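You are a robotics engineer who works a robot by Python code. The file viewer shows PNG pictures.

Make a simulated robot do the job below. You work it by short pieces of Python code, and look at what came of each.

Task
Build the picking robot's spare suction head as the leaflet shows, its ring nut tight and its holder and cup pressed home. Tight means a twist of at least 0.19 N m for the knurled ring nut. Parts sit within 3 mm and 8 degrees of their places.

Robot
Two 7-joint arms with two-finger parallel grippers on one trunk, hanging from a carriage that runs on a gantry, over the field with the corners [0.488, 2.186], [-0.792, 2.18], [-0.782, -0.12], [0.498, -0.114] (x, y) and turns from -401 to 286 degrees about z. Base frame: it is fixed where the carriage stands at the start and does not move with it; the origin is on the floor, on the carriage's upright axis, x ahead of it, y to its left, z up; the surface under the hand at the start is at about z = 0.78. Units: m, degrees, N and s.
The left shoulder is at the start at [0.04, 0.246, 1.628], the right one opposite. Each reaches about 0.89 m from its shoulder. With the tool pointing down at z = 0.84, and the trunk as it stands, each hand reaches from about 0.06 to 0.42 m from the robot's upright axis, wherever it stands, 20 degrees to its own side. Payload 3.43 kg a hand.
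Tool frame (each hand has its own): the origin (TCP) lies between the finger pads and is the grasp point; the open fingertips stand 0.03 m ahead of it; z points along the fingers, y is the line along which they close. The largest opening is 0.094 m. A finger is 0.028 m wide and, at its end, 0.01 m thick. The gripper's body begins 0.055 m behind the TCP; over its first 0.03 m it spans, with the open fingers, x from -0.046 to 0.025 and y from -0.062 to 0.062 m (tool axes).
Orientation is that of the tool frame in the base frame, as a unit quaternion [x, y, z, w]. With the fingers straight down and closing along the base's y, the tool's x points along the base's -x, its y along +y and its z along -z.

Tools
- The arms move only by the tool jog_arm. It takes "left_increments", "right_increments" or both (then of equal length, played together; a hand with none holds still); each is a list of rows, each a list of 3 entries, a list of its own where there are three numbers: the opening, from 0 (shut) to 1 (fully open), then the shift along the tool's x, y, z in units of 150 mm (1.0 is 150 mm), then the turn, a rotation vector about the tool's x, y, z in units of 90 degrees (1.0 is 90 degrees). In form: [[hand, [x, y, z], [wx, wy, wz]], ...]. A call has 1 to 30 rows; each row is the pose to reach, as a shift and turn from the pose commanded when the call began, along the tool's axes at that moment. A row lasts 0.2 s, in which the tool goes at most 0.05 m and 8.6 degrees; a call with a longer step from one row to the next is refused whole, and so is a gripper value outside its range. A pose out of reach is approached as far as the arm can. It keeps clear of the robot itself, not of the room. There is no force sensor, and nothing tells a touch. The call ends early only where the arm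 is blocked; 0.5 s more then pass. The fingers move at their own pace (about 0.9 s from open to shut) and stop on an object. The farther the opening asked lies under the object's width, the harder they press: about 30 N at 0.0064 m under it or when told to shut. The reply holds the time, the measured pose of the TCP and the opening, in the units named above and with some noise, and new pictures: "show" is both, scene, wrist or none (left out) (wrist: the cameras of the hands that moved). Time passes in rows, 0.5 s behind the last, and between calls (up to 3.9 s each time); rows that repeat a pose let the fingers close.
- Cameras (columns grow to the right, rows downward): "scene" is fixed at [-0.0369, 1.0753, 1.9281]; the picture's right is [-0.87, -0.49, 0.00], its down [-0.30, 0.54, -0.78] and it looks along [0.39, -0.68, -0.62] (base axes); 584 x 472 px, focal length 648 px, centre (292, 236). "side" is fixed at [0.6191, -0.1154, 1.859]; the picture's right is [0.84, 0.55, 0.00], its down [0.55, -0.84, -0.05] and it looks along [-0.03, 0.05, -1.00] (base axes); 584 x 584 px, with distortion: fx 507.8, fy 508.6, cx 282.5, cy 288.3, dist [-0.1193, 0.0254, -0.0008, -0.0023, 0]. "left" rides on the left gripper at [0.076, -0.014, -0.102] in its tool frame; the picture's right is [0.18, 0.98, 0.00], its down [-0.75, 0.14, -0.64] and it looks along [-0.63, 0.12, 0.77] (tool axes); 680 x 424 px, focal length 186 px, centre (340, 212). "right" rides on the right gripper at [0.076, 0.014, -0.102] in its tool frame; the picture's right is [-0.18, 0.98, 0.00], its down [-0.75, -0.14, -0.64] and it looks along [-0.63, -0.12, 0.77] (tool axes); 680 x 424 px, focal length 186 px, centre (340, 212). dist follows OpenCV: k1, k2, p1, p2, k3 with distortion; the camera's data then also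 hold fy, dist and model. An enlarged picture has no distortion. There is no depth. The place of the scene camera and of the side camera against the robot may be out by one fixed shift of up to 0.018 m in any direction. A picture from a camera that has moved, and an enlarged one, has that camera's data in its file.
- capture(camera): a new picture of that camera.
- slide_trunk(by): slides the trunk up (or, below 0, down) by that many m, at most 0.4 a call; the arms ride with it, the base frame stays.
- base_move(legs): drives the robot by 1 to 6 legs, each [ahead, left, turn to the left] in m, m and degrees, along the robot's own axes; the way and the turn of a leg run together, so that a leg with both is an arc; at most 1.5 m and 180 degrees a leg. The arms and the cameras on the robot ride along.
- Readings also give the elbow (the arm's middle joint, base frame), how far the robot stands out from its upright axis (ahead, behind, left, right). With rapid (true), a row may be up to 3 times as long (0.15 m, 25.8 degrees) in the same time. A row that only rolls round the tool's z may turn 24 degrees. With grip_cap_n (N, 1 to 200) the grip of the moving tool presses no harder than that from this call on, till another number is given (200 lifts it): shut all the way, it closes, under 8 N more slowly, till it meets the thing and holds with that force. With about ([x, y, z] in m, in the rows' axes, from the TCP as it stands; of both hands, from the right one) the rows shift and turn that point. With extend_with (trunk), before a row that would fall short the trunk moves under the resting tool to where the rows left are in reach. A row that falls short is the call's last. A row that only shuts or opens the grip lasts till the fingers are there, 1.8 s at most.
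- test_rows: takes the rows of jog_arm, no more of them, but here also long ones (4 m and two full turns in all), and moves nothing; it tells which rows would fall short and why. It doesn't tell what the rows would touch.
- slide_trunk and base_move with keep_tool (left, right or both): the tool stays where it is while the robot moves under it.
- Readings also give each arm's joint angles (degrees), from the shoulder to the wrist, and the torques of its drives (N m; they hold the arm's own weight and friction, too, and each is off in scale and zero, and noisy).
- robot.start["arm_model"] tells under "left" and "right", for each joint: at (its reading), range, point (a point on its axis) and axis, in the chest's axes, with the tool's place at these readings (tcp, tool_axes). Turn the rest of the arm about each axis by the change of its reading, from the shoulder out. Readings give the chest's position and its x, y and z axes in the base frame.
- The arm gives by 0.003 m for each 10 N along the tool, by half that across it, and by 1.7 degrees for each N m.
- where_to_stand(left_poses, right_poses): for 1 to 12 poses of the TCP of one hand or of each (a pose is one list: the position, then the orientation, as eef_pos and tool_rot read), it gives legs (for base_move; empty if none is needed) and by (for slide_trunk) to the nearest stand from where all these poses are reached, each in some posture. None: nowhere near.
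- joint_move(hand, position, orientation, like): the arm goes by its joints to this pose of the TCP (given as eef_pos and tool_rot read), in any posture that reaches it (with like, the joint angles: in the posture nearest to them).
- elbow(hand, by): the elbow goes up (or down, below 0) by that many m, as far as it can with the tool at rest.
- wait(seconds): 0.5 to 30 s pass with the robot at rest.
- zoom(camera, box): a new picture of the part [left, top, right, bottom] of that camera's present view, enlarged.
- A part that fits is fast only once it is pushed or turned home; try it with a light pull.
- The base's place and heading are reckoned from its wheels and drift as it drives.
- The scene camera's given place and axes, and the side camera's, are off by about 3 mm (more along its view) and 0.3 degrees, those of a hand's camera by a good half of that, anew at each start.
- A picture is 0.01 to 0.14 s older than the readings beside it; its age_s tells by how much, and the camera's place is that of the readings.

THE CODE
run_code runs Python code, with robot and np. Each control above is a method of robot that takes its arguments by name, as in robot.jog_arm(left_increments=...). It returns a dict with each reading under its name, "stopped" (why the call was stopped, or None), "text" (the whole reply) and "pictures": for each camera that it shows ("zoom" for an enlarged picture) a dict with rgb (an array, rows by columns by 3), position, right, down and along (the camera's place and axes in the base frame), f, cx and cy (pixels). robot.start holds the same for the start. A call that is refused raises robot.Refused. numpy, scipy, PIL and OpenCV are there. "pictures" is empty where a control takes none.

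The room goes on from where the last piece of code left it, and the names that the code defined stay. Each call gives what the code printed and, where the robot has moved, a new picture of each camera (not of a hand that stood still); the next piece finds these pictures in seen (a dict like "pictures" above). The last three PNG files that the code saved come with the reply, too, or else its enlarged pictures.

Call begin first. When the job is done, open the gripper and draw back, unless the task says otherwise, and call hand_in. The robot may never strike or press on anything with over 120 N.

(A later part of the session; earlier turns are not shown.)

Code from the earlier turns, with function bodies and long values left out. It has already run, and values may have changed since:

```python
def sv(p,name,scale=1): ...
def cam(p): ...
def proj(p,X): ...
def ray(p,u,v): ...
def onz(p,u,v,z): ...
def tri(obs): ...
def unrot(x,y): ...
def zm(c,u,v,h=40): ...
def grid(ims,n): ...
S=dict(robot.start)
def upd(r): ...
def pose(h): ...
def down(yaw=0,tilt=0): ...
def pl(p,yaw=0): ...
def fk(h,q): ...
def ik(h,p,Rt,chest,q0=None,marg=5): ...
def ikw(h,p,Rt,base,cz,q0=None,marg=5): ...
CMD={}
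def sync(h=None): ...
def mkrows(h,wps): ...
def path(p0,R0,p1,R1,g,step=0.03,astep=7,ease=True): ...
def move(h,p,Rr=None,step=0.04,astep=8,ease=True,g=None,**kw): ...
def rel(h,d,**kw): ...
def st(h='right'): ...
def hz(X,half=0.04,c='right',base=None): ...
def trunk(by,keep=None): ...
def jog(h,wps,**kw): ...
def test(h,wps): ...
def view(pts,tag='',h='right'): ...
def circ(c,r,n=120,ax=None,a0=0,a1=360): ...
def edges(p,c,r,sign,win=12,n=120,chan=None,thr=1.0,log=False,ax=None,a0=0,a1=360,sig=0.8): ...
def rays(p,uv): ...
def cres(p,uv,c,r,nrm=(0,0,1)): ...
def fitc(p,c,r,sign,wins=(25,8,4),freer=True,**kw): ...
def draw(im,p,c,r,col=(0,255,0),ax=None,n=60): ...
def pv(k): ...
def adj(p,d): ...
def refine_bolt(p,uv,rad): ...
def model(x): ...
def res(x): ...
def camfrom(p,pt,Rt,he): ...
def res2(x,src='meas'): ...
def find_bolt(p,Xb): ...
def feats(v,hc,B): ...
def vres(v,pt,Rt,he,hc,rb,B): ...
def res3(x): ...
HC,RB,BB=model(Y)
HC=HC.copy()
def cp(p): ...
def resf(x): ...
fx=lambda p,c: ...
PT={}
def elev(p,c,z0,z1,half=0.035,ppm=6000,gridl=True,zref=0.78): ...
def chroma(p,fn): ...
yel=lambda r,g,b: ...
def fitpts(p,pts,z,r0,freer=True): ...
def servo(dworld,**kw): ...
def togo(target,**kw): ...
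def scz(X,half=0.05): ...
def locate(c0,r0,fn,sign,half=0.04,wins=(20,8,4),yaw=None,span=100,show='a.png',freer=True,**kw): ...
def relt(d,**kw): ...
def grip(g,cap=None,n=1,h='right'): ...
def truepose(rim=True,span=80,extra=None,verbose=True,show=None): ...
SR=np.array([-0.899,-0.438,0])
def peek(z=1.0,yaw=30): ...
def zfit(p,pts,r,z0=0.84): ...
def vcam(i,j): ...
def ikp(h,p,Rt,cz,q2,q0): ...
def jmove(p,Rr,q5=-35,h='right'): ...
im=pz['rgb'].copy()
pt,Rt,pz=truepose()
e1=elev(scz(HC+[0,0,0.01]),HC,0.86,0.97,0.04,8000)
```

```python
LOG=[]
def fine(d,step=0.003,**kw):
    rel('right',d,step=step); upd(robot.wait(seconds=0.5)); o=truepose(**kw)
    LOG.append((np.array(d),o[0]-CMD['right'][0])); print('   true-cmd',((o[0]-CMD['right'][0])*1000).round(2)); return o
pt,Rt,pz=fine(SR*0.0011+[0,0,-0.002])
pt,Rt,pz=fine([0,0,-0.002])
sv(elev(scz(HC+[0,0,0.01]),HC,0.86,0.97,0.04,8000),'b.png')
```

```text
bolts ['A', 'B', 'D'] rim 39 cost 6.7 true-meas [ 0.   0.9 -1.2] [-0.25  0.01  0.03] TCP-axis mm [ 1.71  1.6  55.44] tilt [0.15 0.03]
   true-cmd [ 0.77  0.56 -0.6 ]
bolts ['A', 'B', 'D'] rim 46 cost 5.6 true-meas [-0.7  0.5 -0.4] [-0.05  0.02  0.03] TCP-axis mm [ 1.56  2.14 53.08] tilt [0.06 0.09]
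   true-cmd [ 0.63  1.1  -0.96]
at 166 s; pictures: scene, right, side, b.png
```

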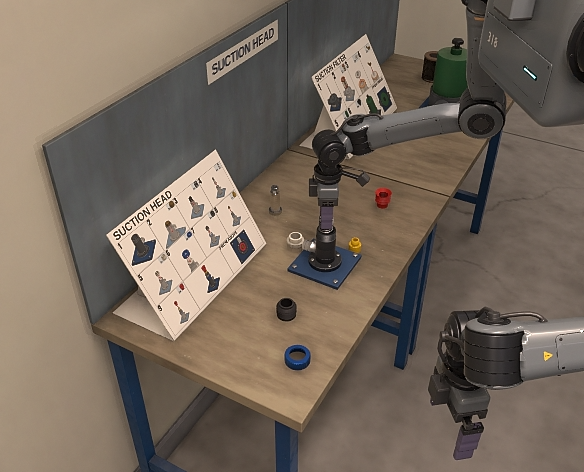

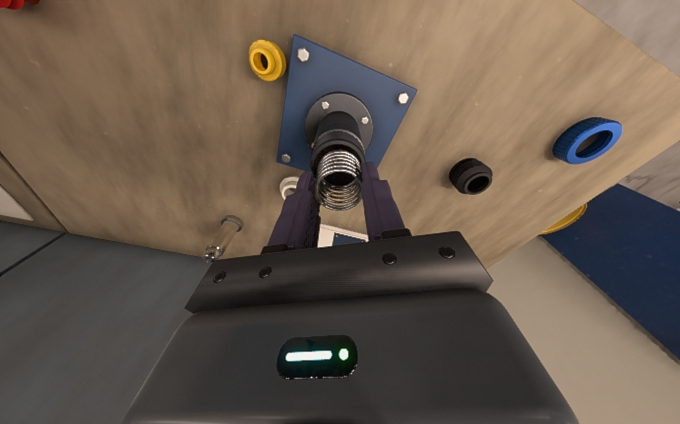

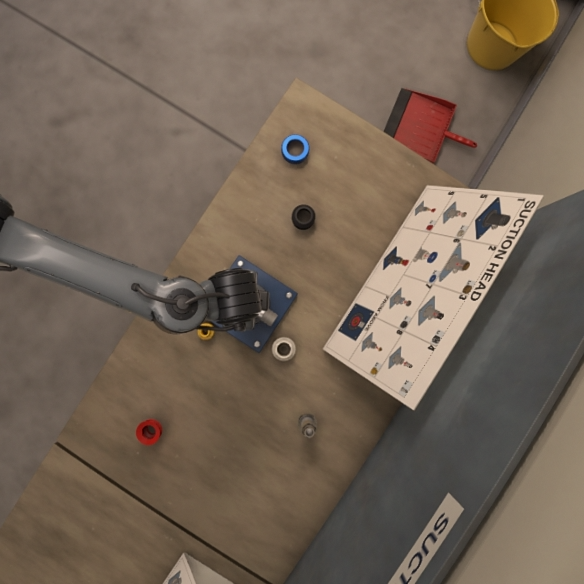

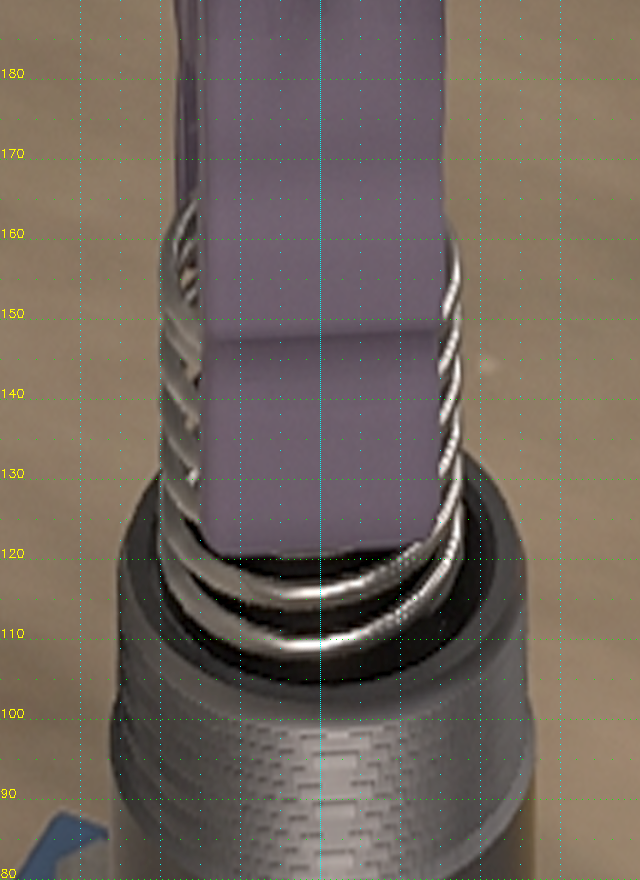

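```python
pt,Rt,pz=fine([-0.0007,-0.0012,-0.004])
pt,Rt,pz=fine([0,0,0.934-pt[2]],step=0.005,rim=False); st()
sv(pz,'a.png',1.5); sv(elev(scz(HC+[0,0,0.01]),HC,0.86,0.97,0.04,8000),'b.png')
```

```text
bolts ['A', 'B', 'D'] rim 46 cost 11.5 true-meas [ 0.   1.2 -0.9] [-0.21 -0.22  0.06] TCP-axis mm [ 0.08  1.28 49.24] tilt [ 0.3  -0.07]
   true-cmd [-0.16  1.44 -0.81]
bolts ['A', 'B', 'D'] rim 0 cost 1.0 true-meas [-0.8  0.5 -0. ] [0.03 0.05 0.03] TCP-axis mm [ 0.82 -0.   33.65] tilt [0.03 0.17]
   true-cmd [ 0.58  0.16 -1.11]
right p [ 0.5495 -0.1243  0.9337] err mm [ 1.33 -0.36 -1.11] rot err [ 0.14 -0.08  0.02] w 0.0364 cz 1.6067 
   q [-15.5, 4.2, 24.1, 83.3, -28.2, -68.2, 14.0] tq [2.31, 7.12, 1.22, 6.16, -0.01, 0.03, 0.04]
at 169 s; pictures: scene, right, side, a.png, b.png
```

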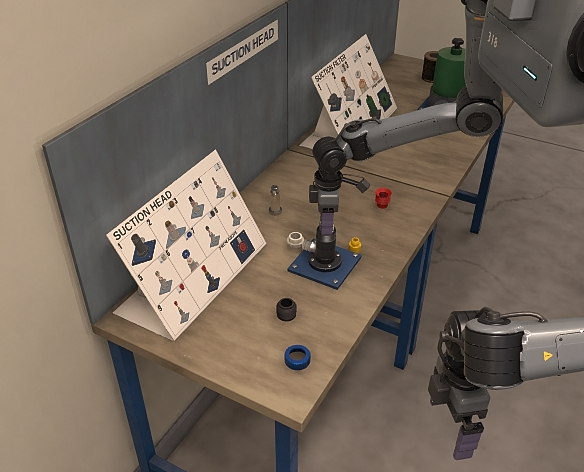

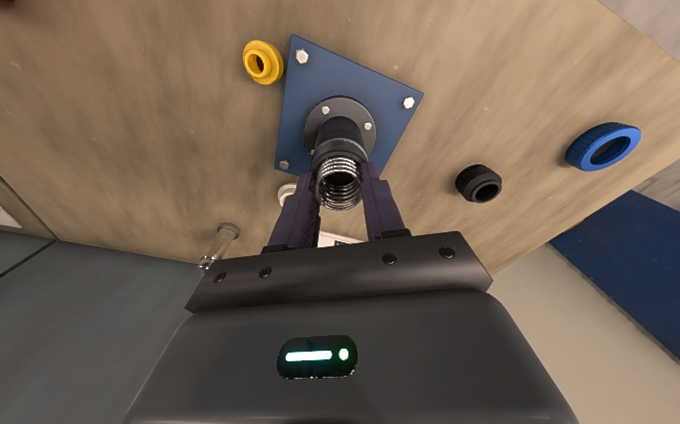

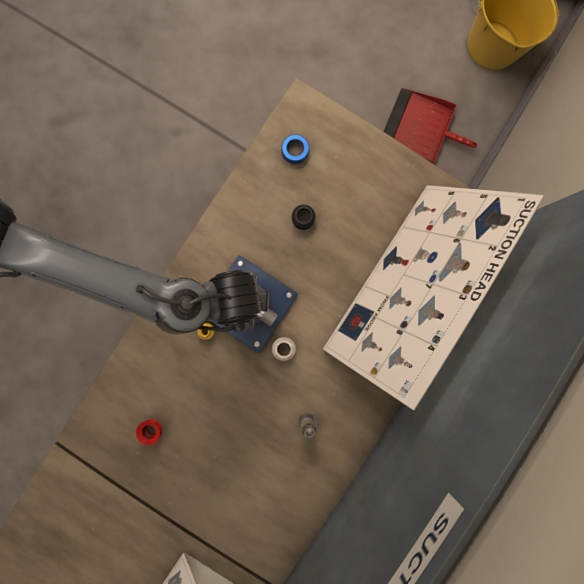

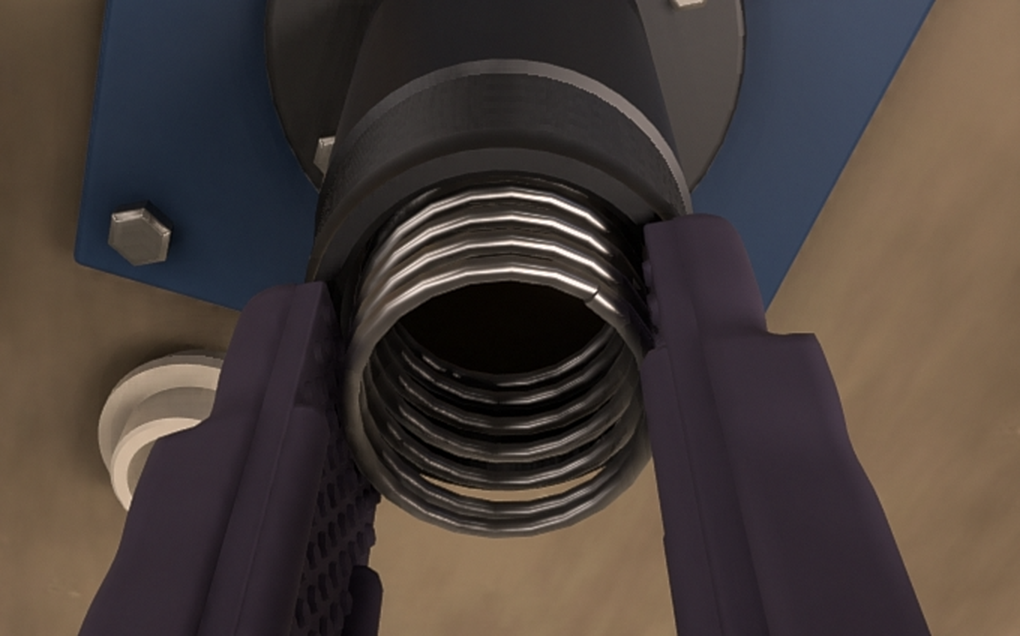

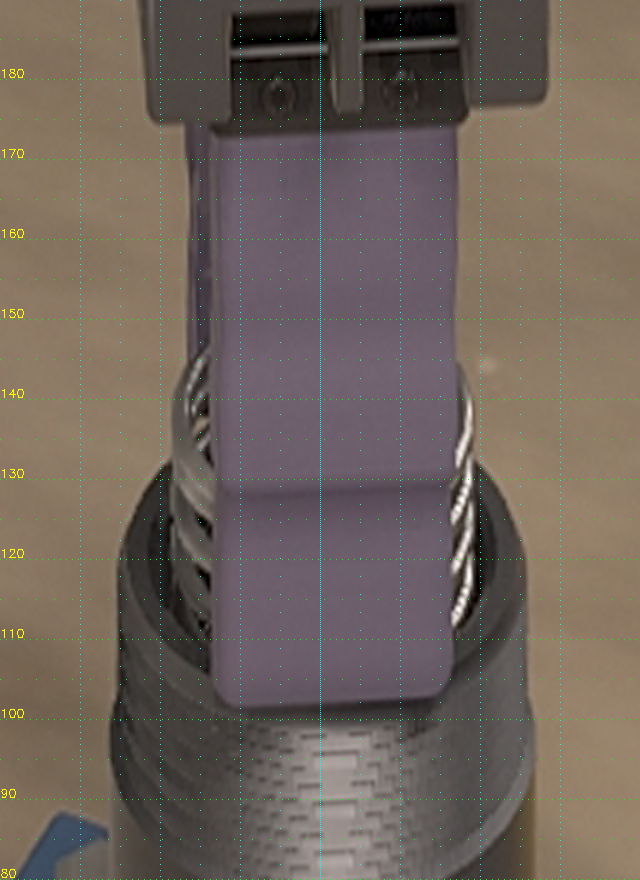

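```python
grip(0.5); upd(robot.wait(seconds=1.0))
rel('right',[0,0,0.04],g=0.6,step=0.015)
pz=peek(0.99); im=pz['rgb'].copy(); draw(im,pz,[HC[0],HC[1],0.874],0.019); sv(im,'a.png',1.5)
```

```text
bolts ['C', 'D'] rim 38 cost 14.9 true-meas [-1.1  1.1  0. ] [-0.21 -0.48 -0.09] TCP-axis mm [66.52 25.27 88.96] tilt [ 0.56 -0.07]
at 174 s; pictures: scene, right, side, a.png
```

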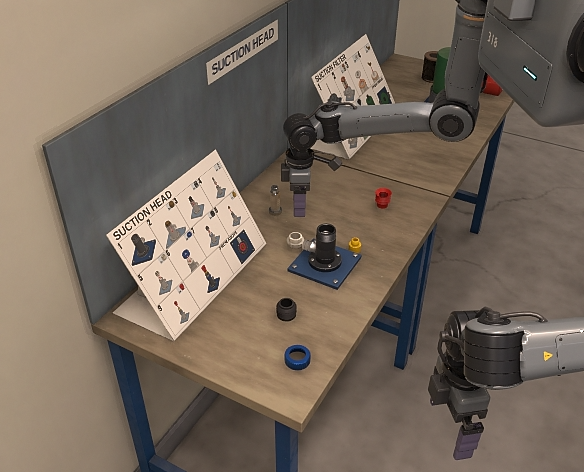

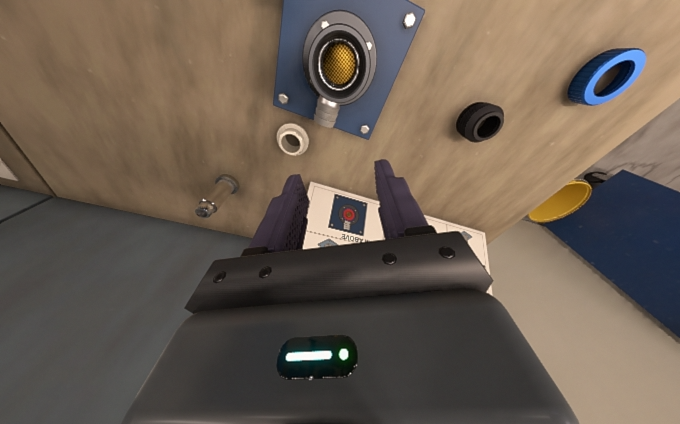

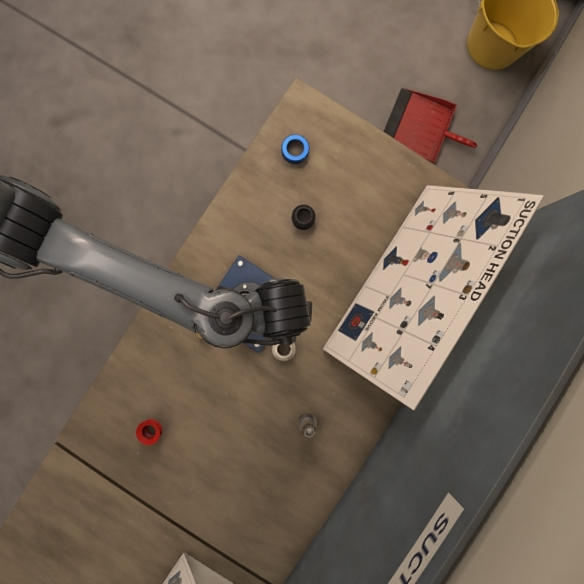

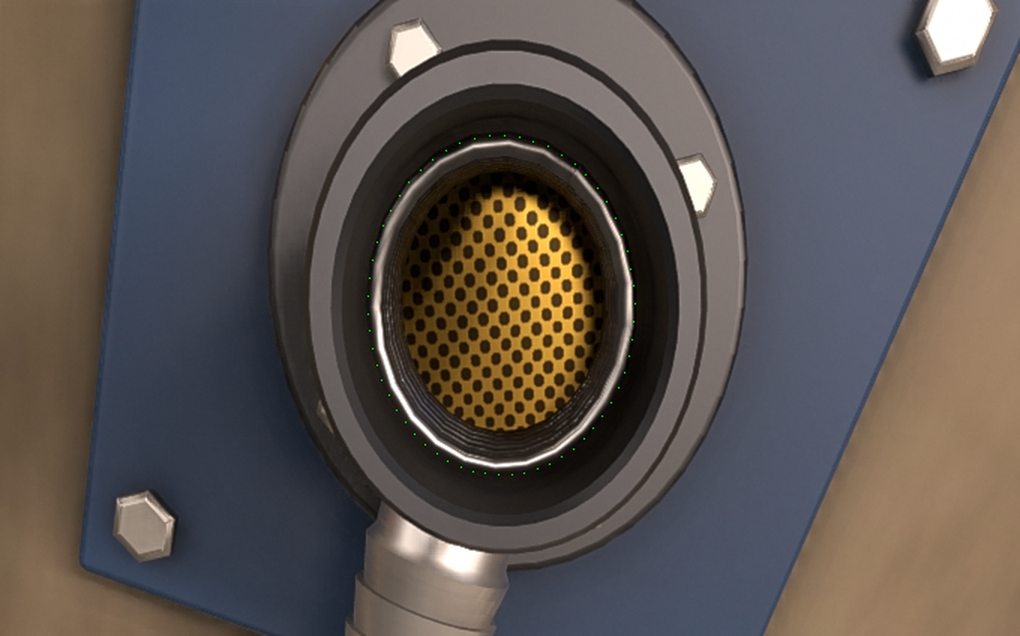

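```python
Pl=PT['plunger'].copy()
move('right',[0.72,-0.24,1.02],down(30),g=0.65); trunk(-0.07)
move('right',[Pl[0],Pl[1],0.975]); trunk(-0.06); upd(robot.wait(seconds=0.5)); st()
p=cp(hz(Pl-[0,0,0.03],0.05)); im=p['rgb'].copy(); draw(im,p,Pl,0.0105); draw(im,p,Pl-[0,0,0.0165],0.014);draw(im,p,[Pl[0],Pl[1],0.789],0.02,(255,0,0)); sv(im,'a.png',1.5)
```

```text
right p [ 0.7903 -0.2672  0.913 ] err mm [-0.61 -1.04 -2.  ] rot err [ 0.17 -0.19  0.02] w 0.0614 cz 1.4801 
   q [14.9, 28.4, 44.1, 47.9, -37.9, -75.5, -3.4] tq [6.97, 21.28, 1.12, 6.19, 0.03, 0.03, 0.03]
at 180 s; pictures: scene, right, left, side, a.png
```

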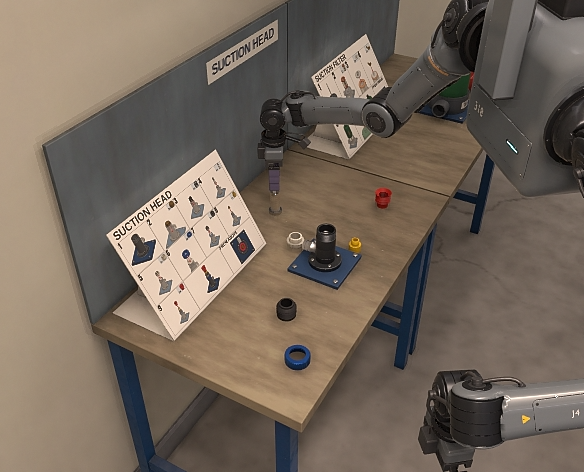

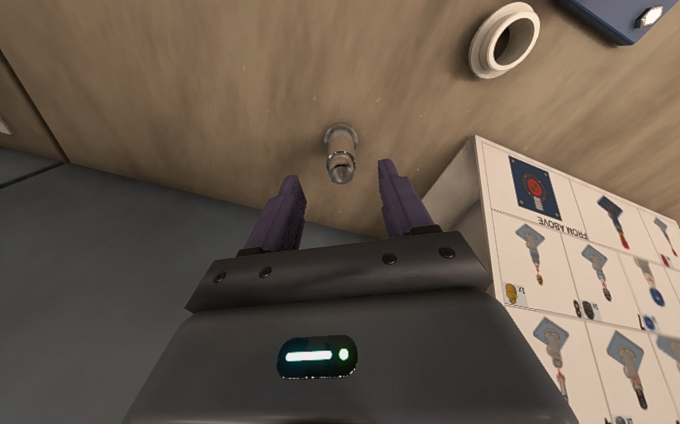

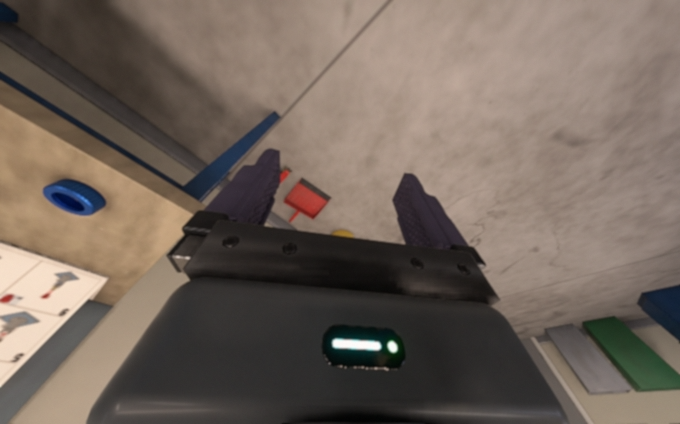

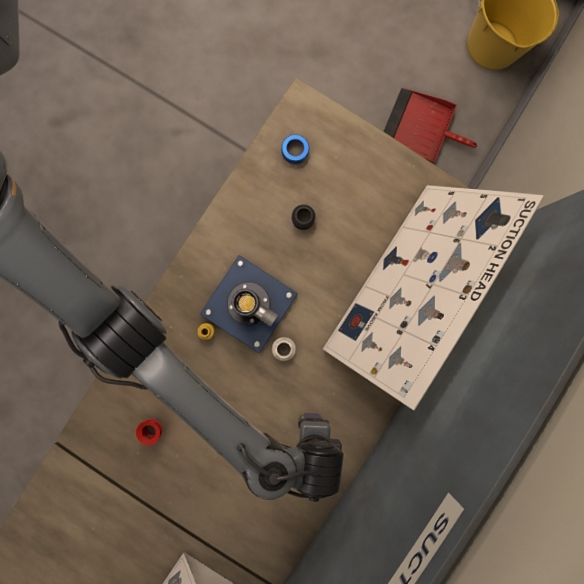

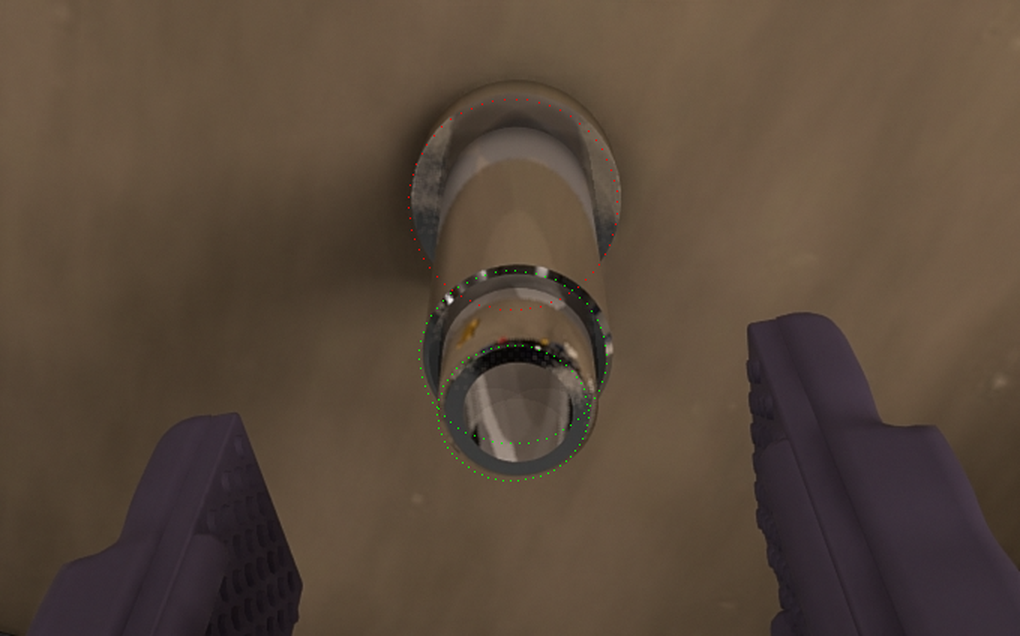

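```python
c,r=fitpts(p,np.array([(423,350),(613,350),(517,265)])/1.5,0.852,0.014,False);print(c,r)
trunk(-0.02); togo([c[0],c[1],0.861],step=0.012); upd(robot.wait(seconds=0.5)); st()
pt,Rt=pose('right'); p=cp(hz(Pl-[0,0,0.025],0.045)); im=p['rgb'].copy(); cc=np.r_[pt[:2],0.8695]
draw(im,p,cc,0.0105); draw(im,p,cc-[0,0,0.0175],0.014);draw(im,p,[cc[0],cc[1],0.789],0.02,(255,0,0)); sv(im,'a.png',1.5)
```

```text
[ 0.79010278 -0.26567293  0.852     ] 0.014
right p [ 0.7912 -0.2665  0.8606] err mm [-0.12 -1.26 -2.8 ] rot err [ 0.17 -0.19  0.02] w 0.0614 cz 1.4581 
   q [16.7, 30.4, 39.3, 39.2, -32.6, -68.7, -6.4] tq [6.95, 20.56, 1.11, 5.98, 0.0, 0.0, 0.05]
at 182 s; pictures: scene, right, left, side, a.png
```

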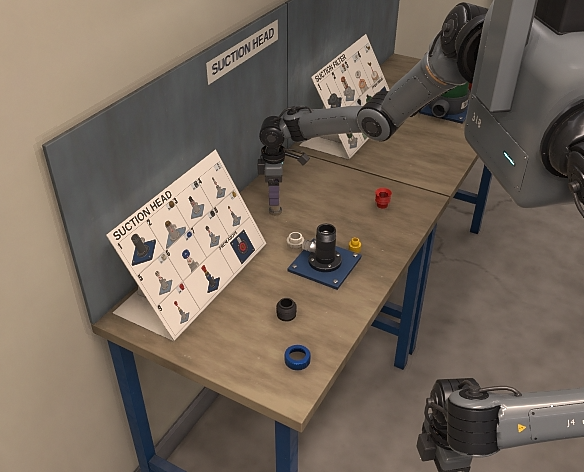

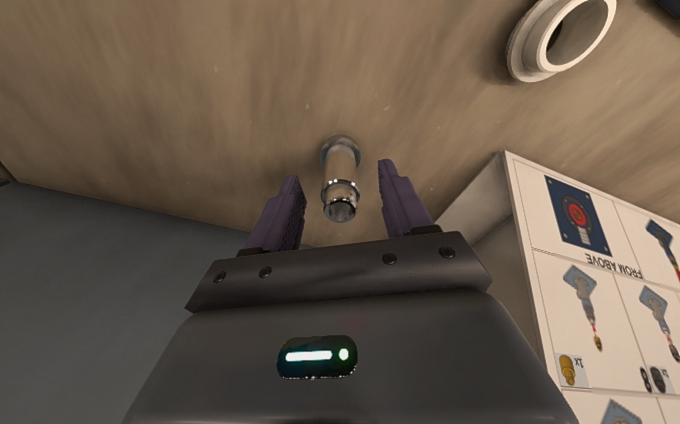

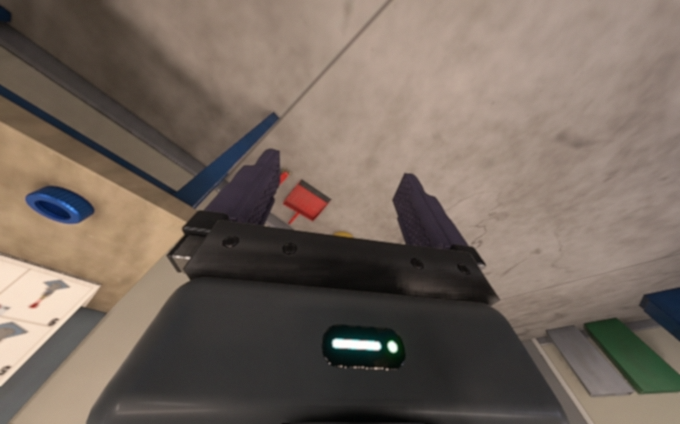

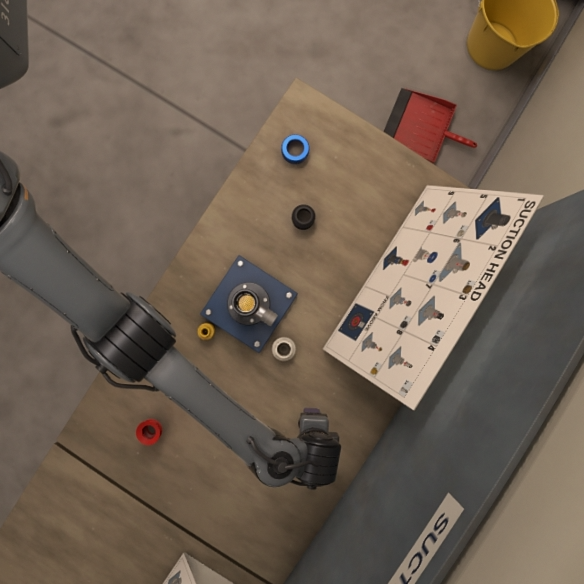

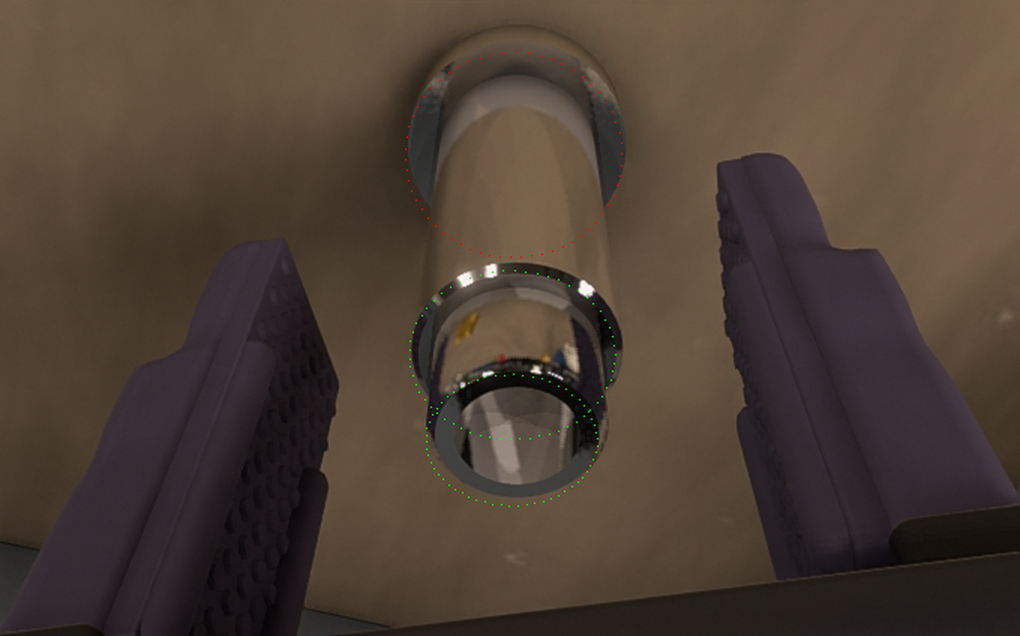

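```python
relt([0.0005,0.0003,0])
print(grip(0,20)); upd(robot.wait(seconds=0.7)); st()
assert 0.022<S['right_grip_width']<0.03
rel('right',[0,0,0.02],step=0.008); rel('right',[0,0,0.04],step=0.02); trunk(0.10); st()
move('right',[0.68,-0.21,1.015],step=0.03); trunk(0.05); move('right',[HC[0],HC[1],1.02],step=0.03)
togo([HC[0],HC[1],0.997],step=0.008); upd(robot.wait(seconds=0.5)); st()
pt,Rt,pz=truepose()
im=pz['rgb'].copy(); draw(im,pz,HC,RB); draw(im,pz,pt+Rt.apply([0,0,0.072]),0.02,(255,0,0));draw(im,pz,pt+Rt.apply([0,0,0.081]),0.02,(255,0,0)); sv(im,'a.png',1.5)
sv(elev(scz(HC+[0,0,0.03]),HC,0.86,0.99,0.04,8000),'b.png')
```

```text
0.0274
right p [ 0.79   -0.2665  0.8609] err mm [-0.73 -1.27 -2.5 ] rot err [ 0.14 -0.08  0.02] w 0.0274 cz 1.4581 
   q [16.6, 30.3, 39.4, 39.4, -32.8, -68.8, -6.4] tq [7.16, 21.38, 1.1, 6.02, 0.02, 0.01, 0.0]
right p [ 0.7897 -0.2663  1.0195] err mm [-1.03 -1.07 -3.9 ] rot err [ 0.14 -0.08  0.02] w 0.0274 cz 1.5568 
   q [15.0, 26.5, 48.5, 54.4, -42.9, -81.9, -1.0] tq [7.24, 20.99, 1.1, 6.78, -0.06, -0.12, 0.09]
right p [ 0.5469 -0.1223  0.9974] err mm [-0.95 -1.94 -2.2 ] rot err [ 0.17 -0.19  0.02] w 0.0274 cz 1.6073 
   q [-15.7, -1.5, 32.2, 95.8, -40.8, -78.9, 18.6] tq [2.25, 5.38, 0.73, 6.53, 0.01, -0.02, 0.03]
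bolts ['A', 'B', 'D'] rim 42 cost 6.1 true-meas [ 0.5  1.  -0.2] [-0.13  0.05  0.01] TCP-axis mm [-0.57  2.45 97.1 ] tilt [0.14 0.04]
at 196 s; pictures: scene, right, left, side, a.png, b.png
```

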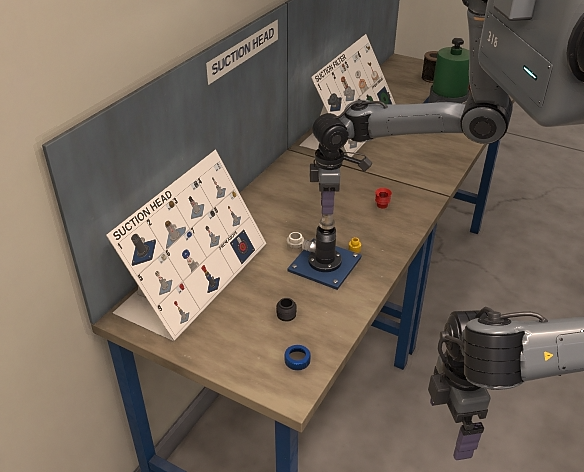

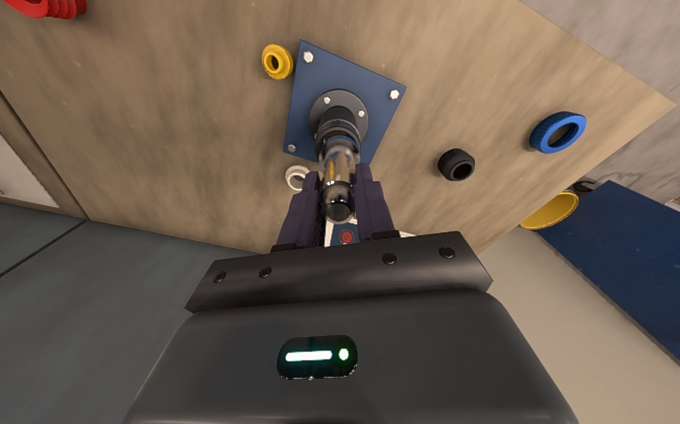

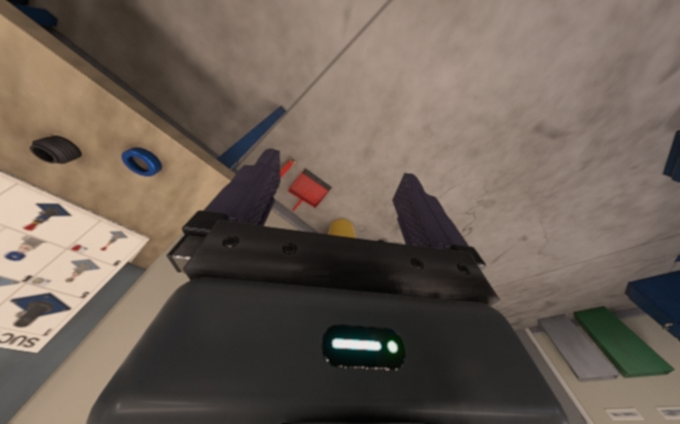

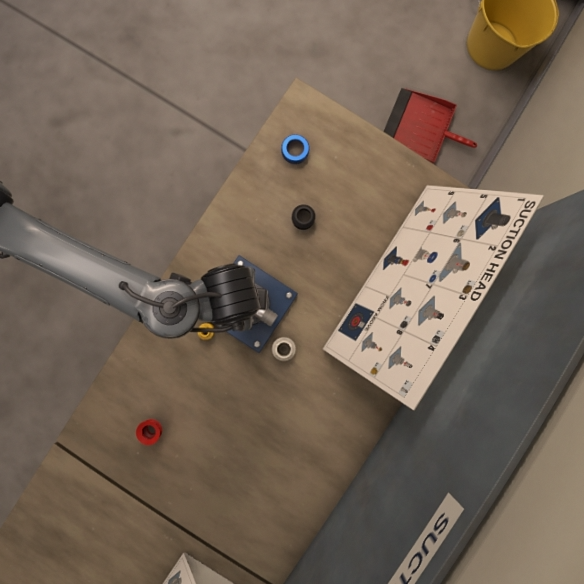

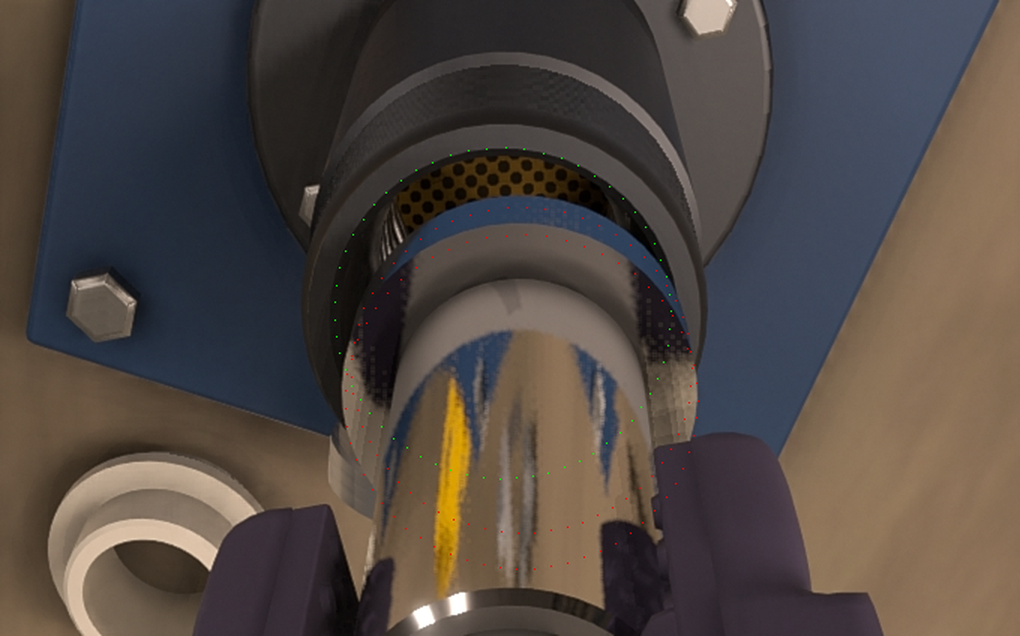

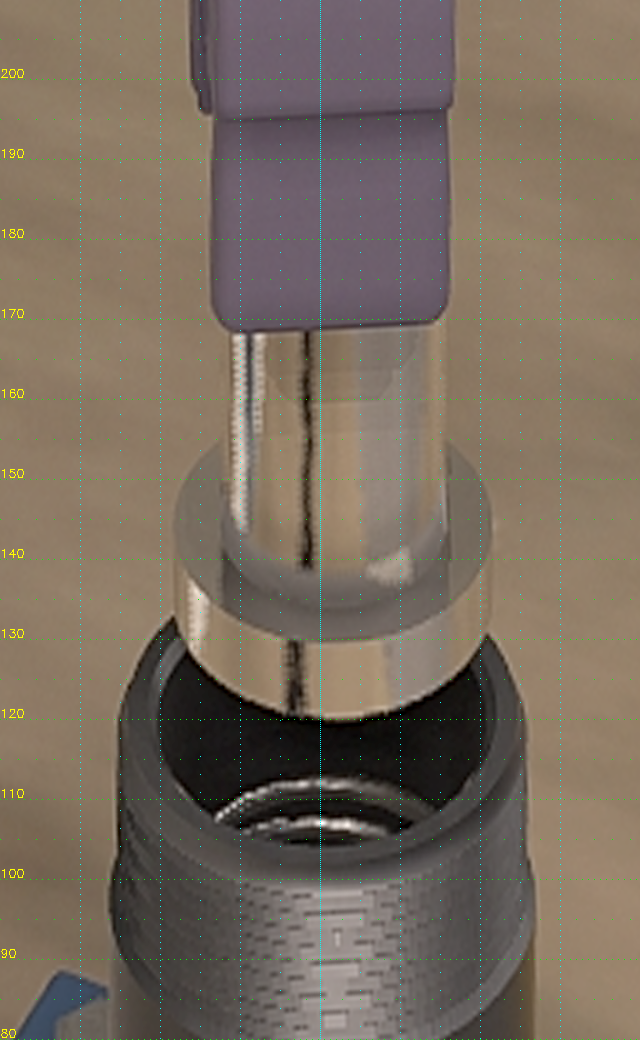

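```python
def align(txy,z,pt,n=5,tol=0.0005,**kw):
    "servo true TCP to HC+txy, height z"
    tg=np.r_[HC[:2]+np.array(txy),z]
    for i in range(n):
        e=tg-pt
        if i>0 and np.linalg.norm(e[:2])<tol and abs(e[2])<0.001: break
        pt,Rt,pz=fine(e*np.array([0.8,0.8,1.0]),**kw)
    return pt,Rt,pz
pt,Rt,pz=align([0.00175,0.0009],0.987,pt)
im=pz['rgb'].copy(); draw(im,pz,HC,RB); sv(im,'a.png',1.5)
sv(elev(scz(HC+[0,0,0.03]),HC,0.86,0.99,0.04,8000),'b.png')
```

```text
bolts ['A', 'B', 'D'] rim 43 cost 6.6 true-meas [ 2.   1.2 -0.1] [-0.04 -0.    0.01] TCP-axis mm [6.300e-01 2.000e-02 8.696e+01] tilt [0.09 0.1 ]
   true-cmd [-1.15 -2.16 -2.43]
bolts ['A', 'B', 'D'] rim 45 cost 6.8 true-meas [ 0.8  1.6 -0.2] [-0.06  0.09  0.02] TCP-axis mm [ 1.36  0.66 87.67] tilt [0.1  0.11]
   true-cmd [-1.32 -2.22 -1.71]
at 199 s; pictures: scene, right, side, a.png, b.png
```

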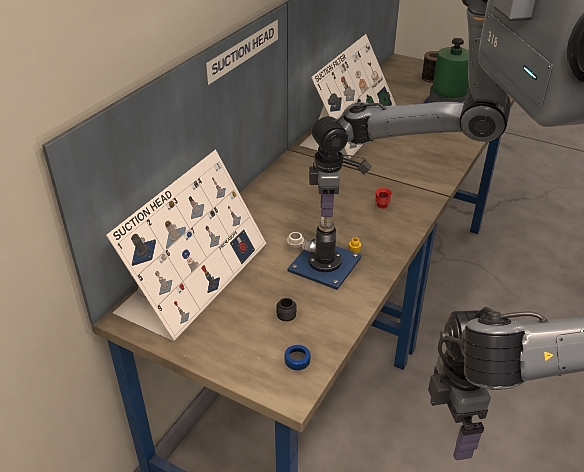

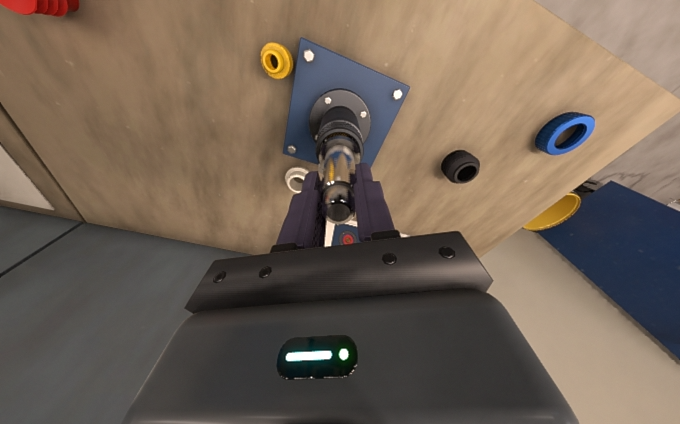

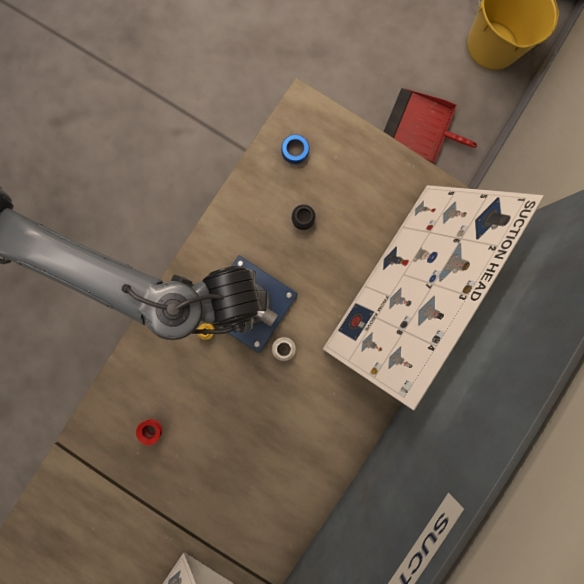

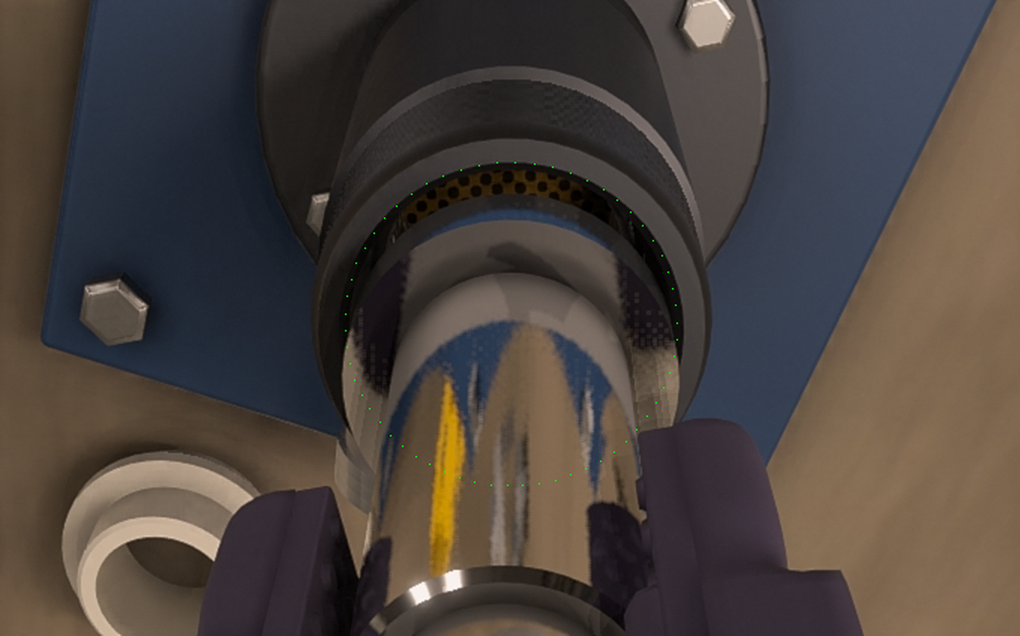

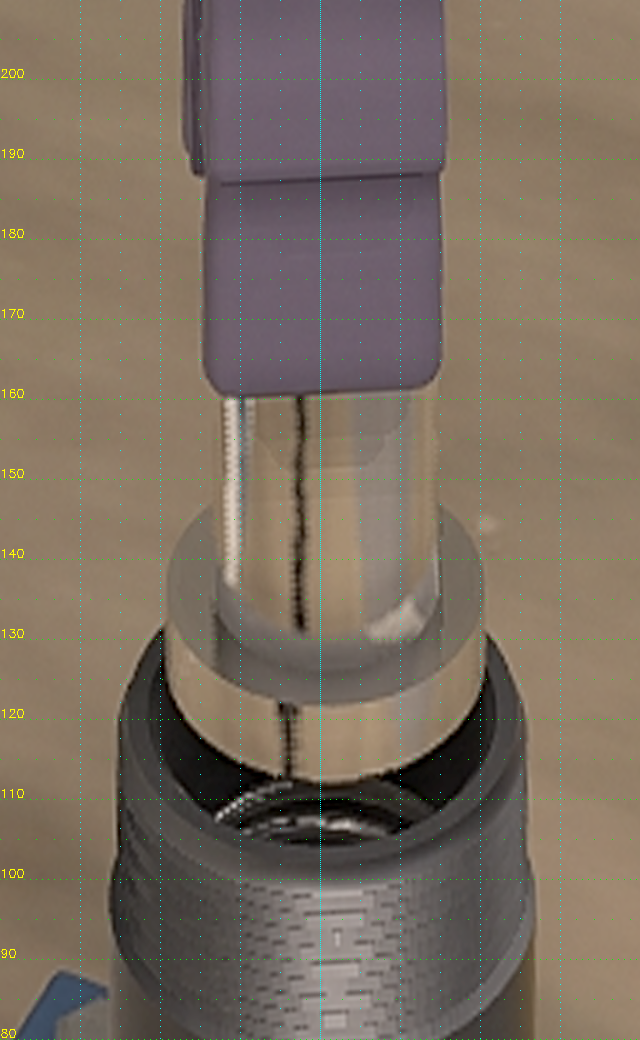

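```python
pt,Rt,pz=fine([0.0004,0.0002,-0.012]); st()
assert pt[2]<0.978
pt,Rt,pz=fine([0,0,-0.012]); st()
pt,Rt,pz=fine([0,0,0.957-pt[2]]); st()
sv(pz,'a.png',1.5); sv(elev(scz(HC+[0,0,0.03]),HC,0.86,0.99,0.04,8000),'b.png')
```

```text
bolts ['A', 'B', 'D'] rim 41 cost 4.9 true-meas [-0.6  1.1 -0.7] [-0.01  0.04  0.05] TCP-axis mm [ 1.84  1.31 74.34] tilt [0.04 0.13]
   true-cmd [-1.24 -1.78 -3.03]
right p [ 0.5504 -0.1236  0.9751] err mm [-0.61 -2.9  -2.33] rot err [ 0.14 -0.08  0.02] w 0.0274 cz 1.6073 
   q [-16.1, 1.8, 28.6, 91.1, -37.2, -74.6, 18.9] tq [2.64, 6.21, 1.02, 6.52, 0.0, 0.01, 0.04]
bolts ['A', 'B', 'D'] rim 51 cost 9.4 true-meas [-0.6 -0.2 -0.9] [ 0.18 -0.04  0.03] TCP-axis mm [ 2.18  0.45 63.2 ] tilt [0.01 0.29]
   true-cmd [-0.9  -2.64 -2.18]
right p [ 0.5507 -0.1231  0.9641] err mm [-0.31 -2.4  -1.33] rot err [0.11 0.03 0.02] w 0.0273 cz 1.6073 
   q [-15.9, 3.2, 26.8, 88.7, -35.4, -72.6, 18.8] tq [2.92, 7.68, 1.03, 6.65, 0.0, 0.32, 0.04]
bolts ['A', 'B', 'D'] rim 46 cost 9.0 true-meas [-0.7 -2.1 -0.6] [0.17 0.02 0.1 ] TCP-axis mm [ 2.61  0.22 60.13] tilt [-0.05  0.28]
   true-cmd [-0.47 -2.86  1.01]
right p [ 0.5512 -0.1215  0.9608] err mm [ 0.19 -0.8   1.62] rot err [0.11 0.03 0.02] w 0.0273 cz 1.6073 
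   q [-15.8, 3.5, 26.4, 88.0, -35.1, -72.2, 18.7] tq [2.37, 5.99, 1.12, 4.47, 0.33, 1.06, 0.08]
at 205 s; pictures: scene, right, side, a.png, b.png
```

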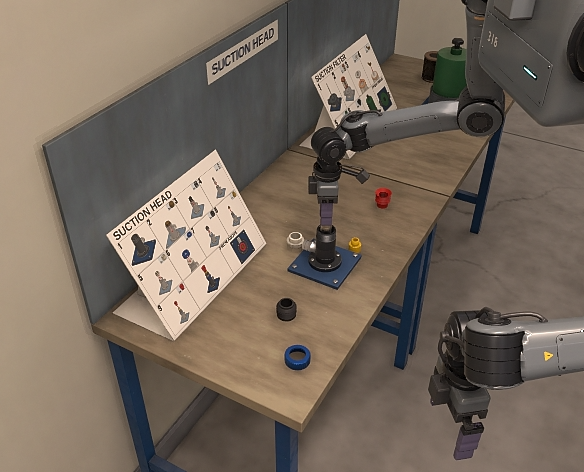

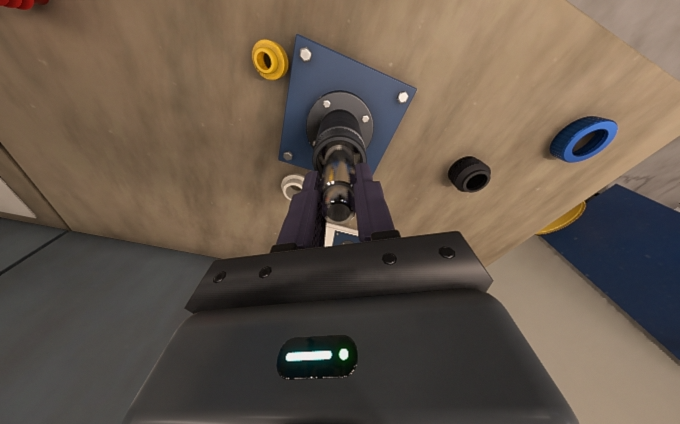

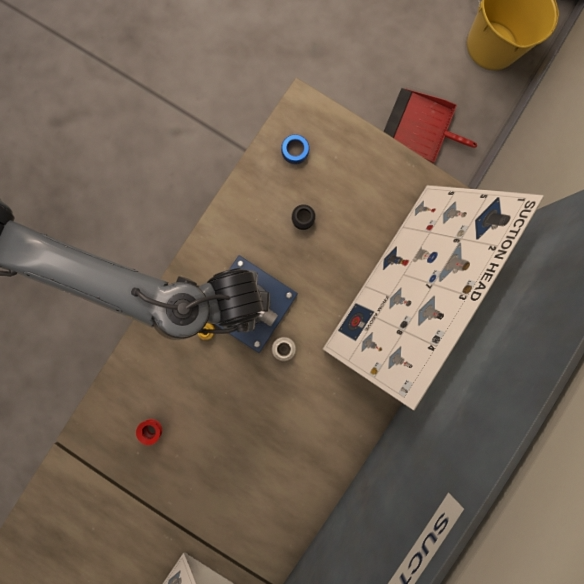

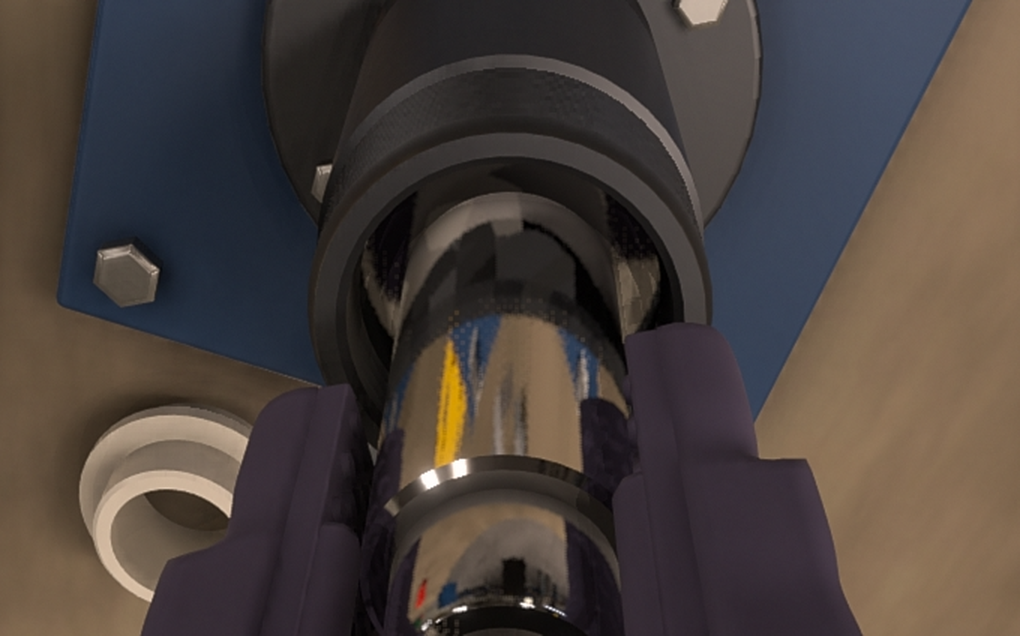

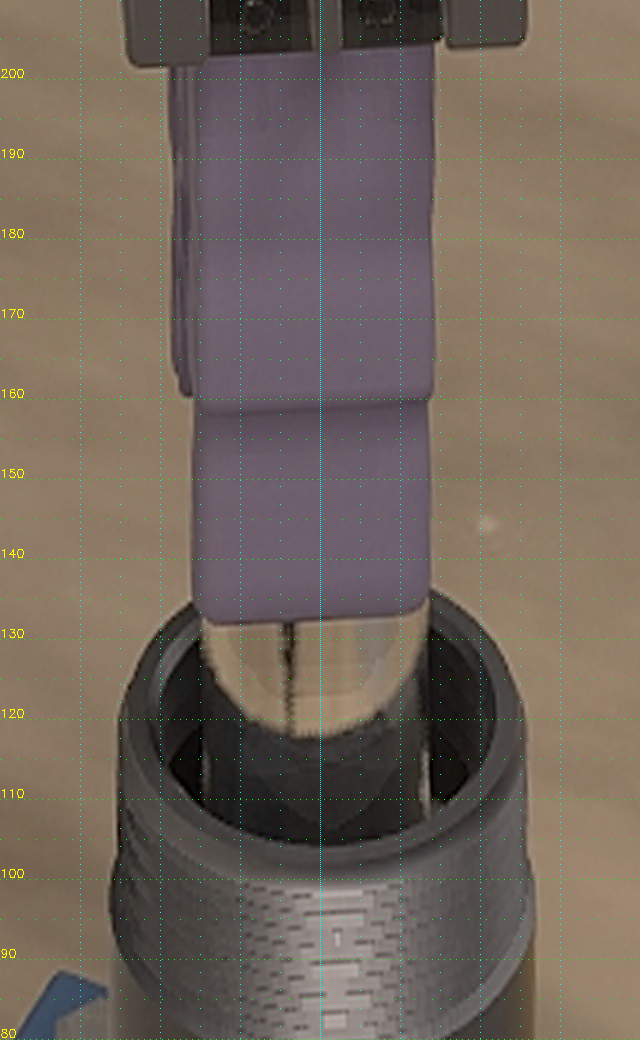

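```python
pt,Rt,pz=fine([-0.0005,0.0002,0.003]); st()
e0=elev(scz(HC+[0,0,0.03]),HC,0.86,0.99,0.04,8000)
grip(0.55); upd(robot.wait(seconds=1.0))
p1=cp(hz([HC[0],HC[1],0.94],0.04)); sv(p1,'a.png',1.5)
rel('right',[0,0,0.06],step=0.015,g=0.7); rel('right',[0.0,-0.0,0.02]); upd(robot.wait(seconds=0.5))
sv(elev(scz(HC+[0,0,0.03]),HC,0.86,0.99,0.04,8000),'b.png')
```

```text
bolts ['A', 'B', 'D'] rim 48 cost 8.8 true-meas [-0.5  1.4 -0.6] [ 0.3  -0.01 -0.04] TCP-axis mm [ 1.86  0.5  60.19] tilt [0.26 0.25]
   true-cmd [-0.72 -2.78 -1.94]
right p [ 0.5503 -0.1247  0.9608] err mm [-0.21 -4.2  -1.38] rot err [-0.05 -0.25  0.13] w 0.0273 cz 1.6072 
   q [-16.2, 3.6, 25.9, 88.3, -34.6, -71.9, 18.9] tq [1.55, 6.03, 0.83, 5.61, -0.13, 0.24, 0.01]
at 210 s; pictures: scene, right, side, a.png, b.png
```

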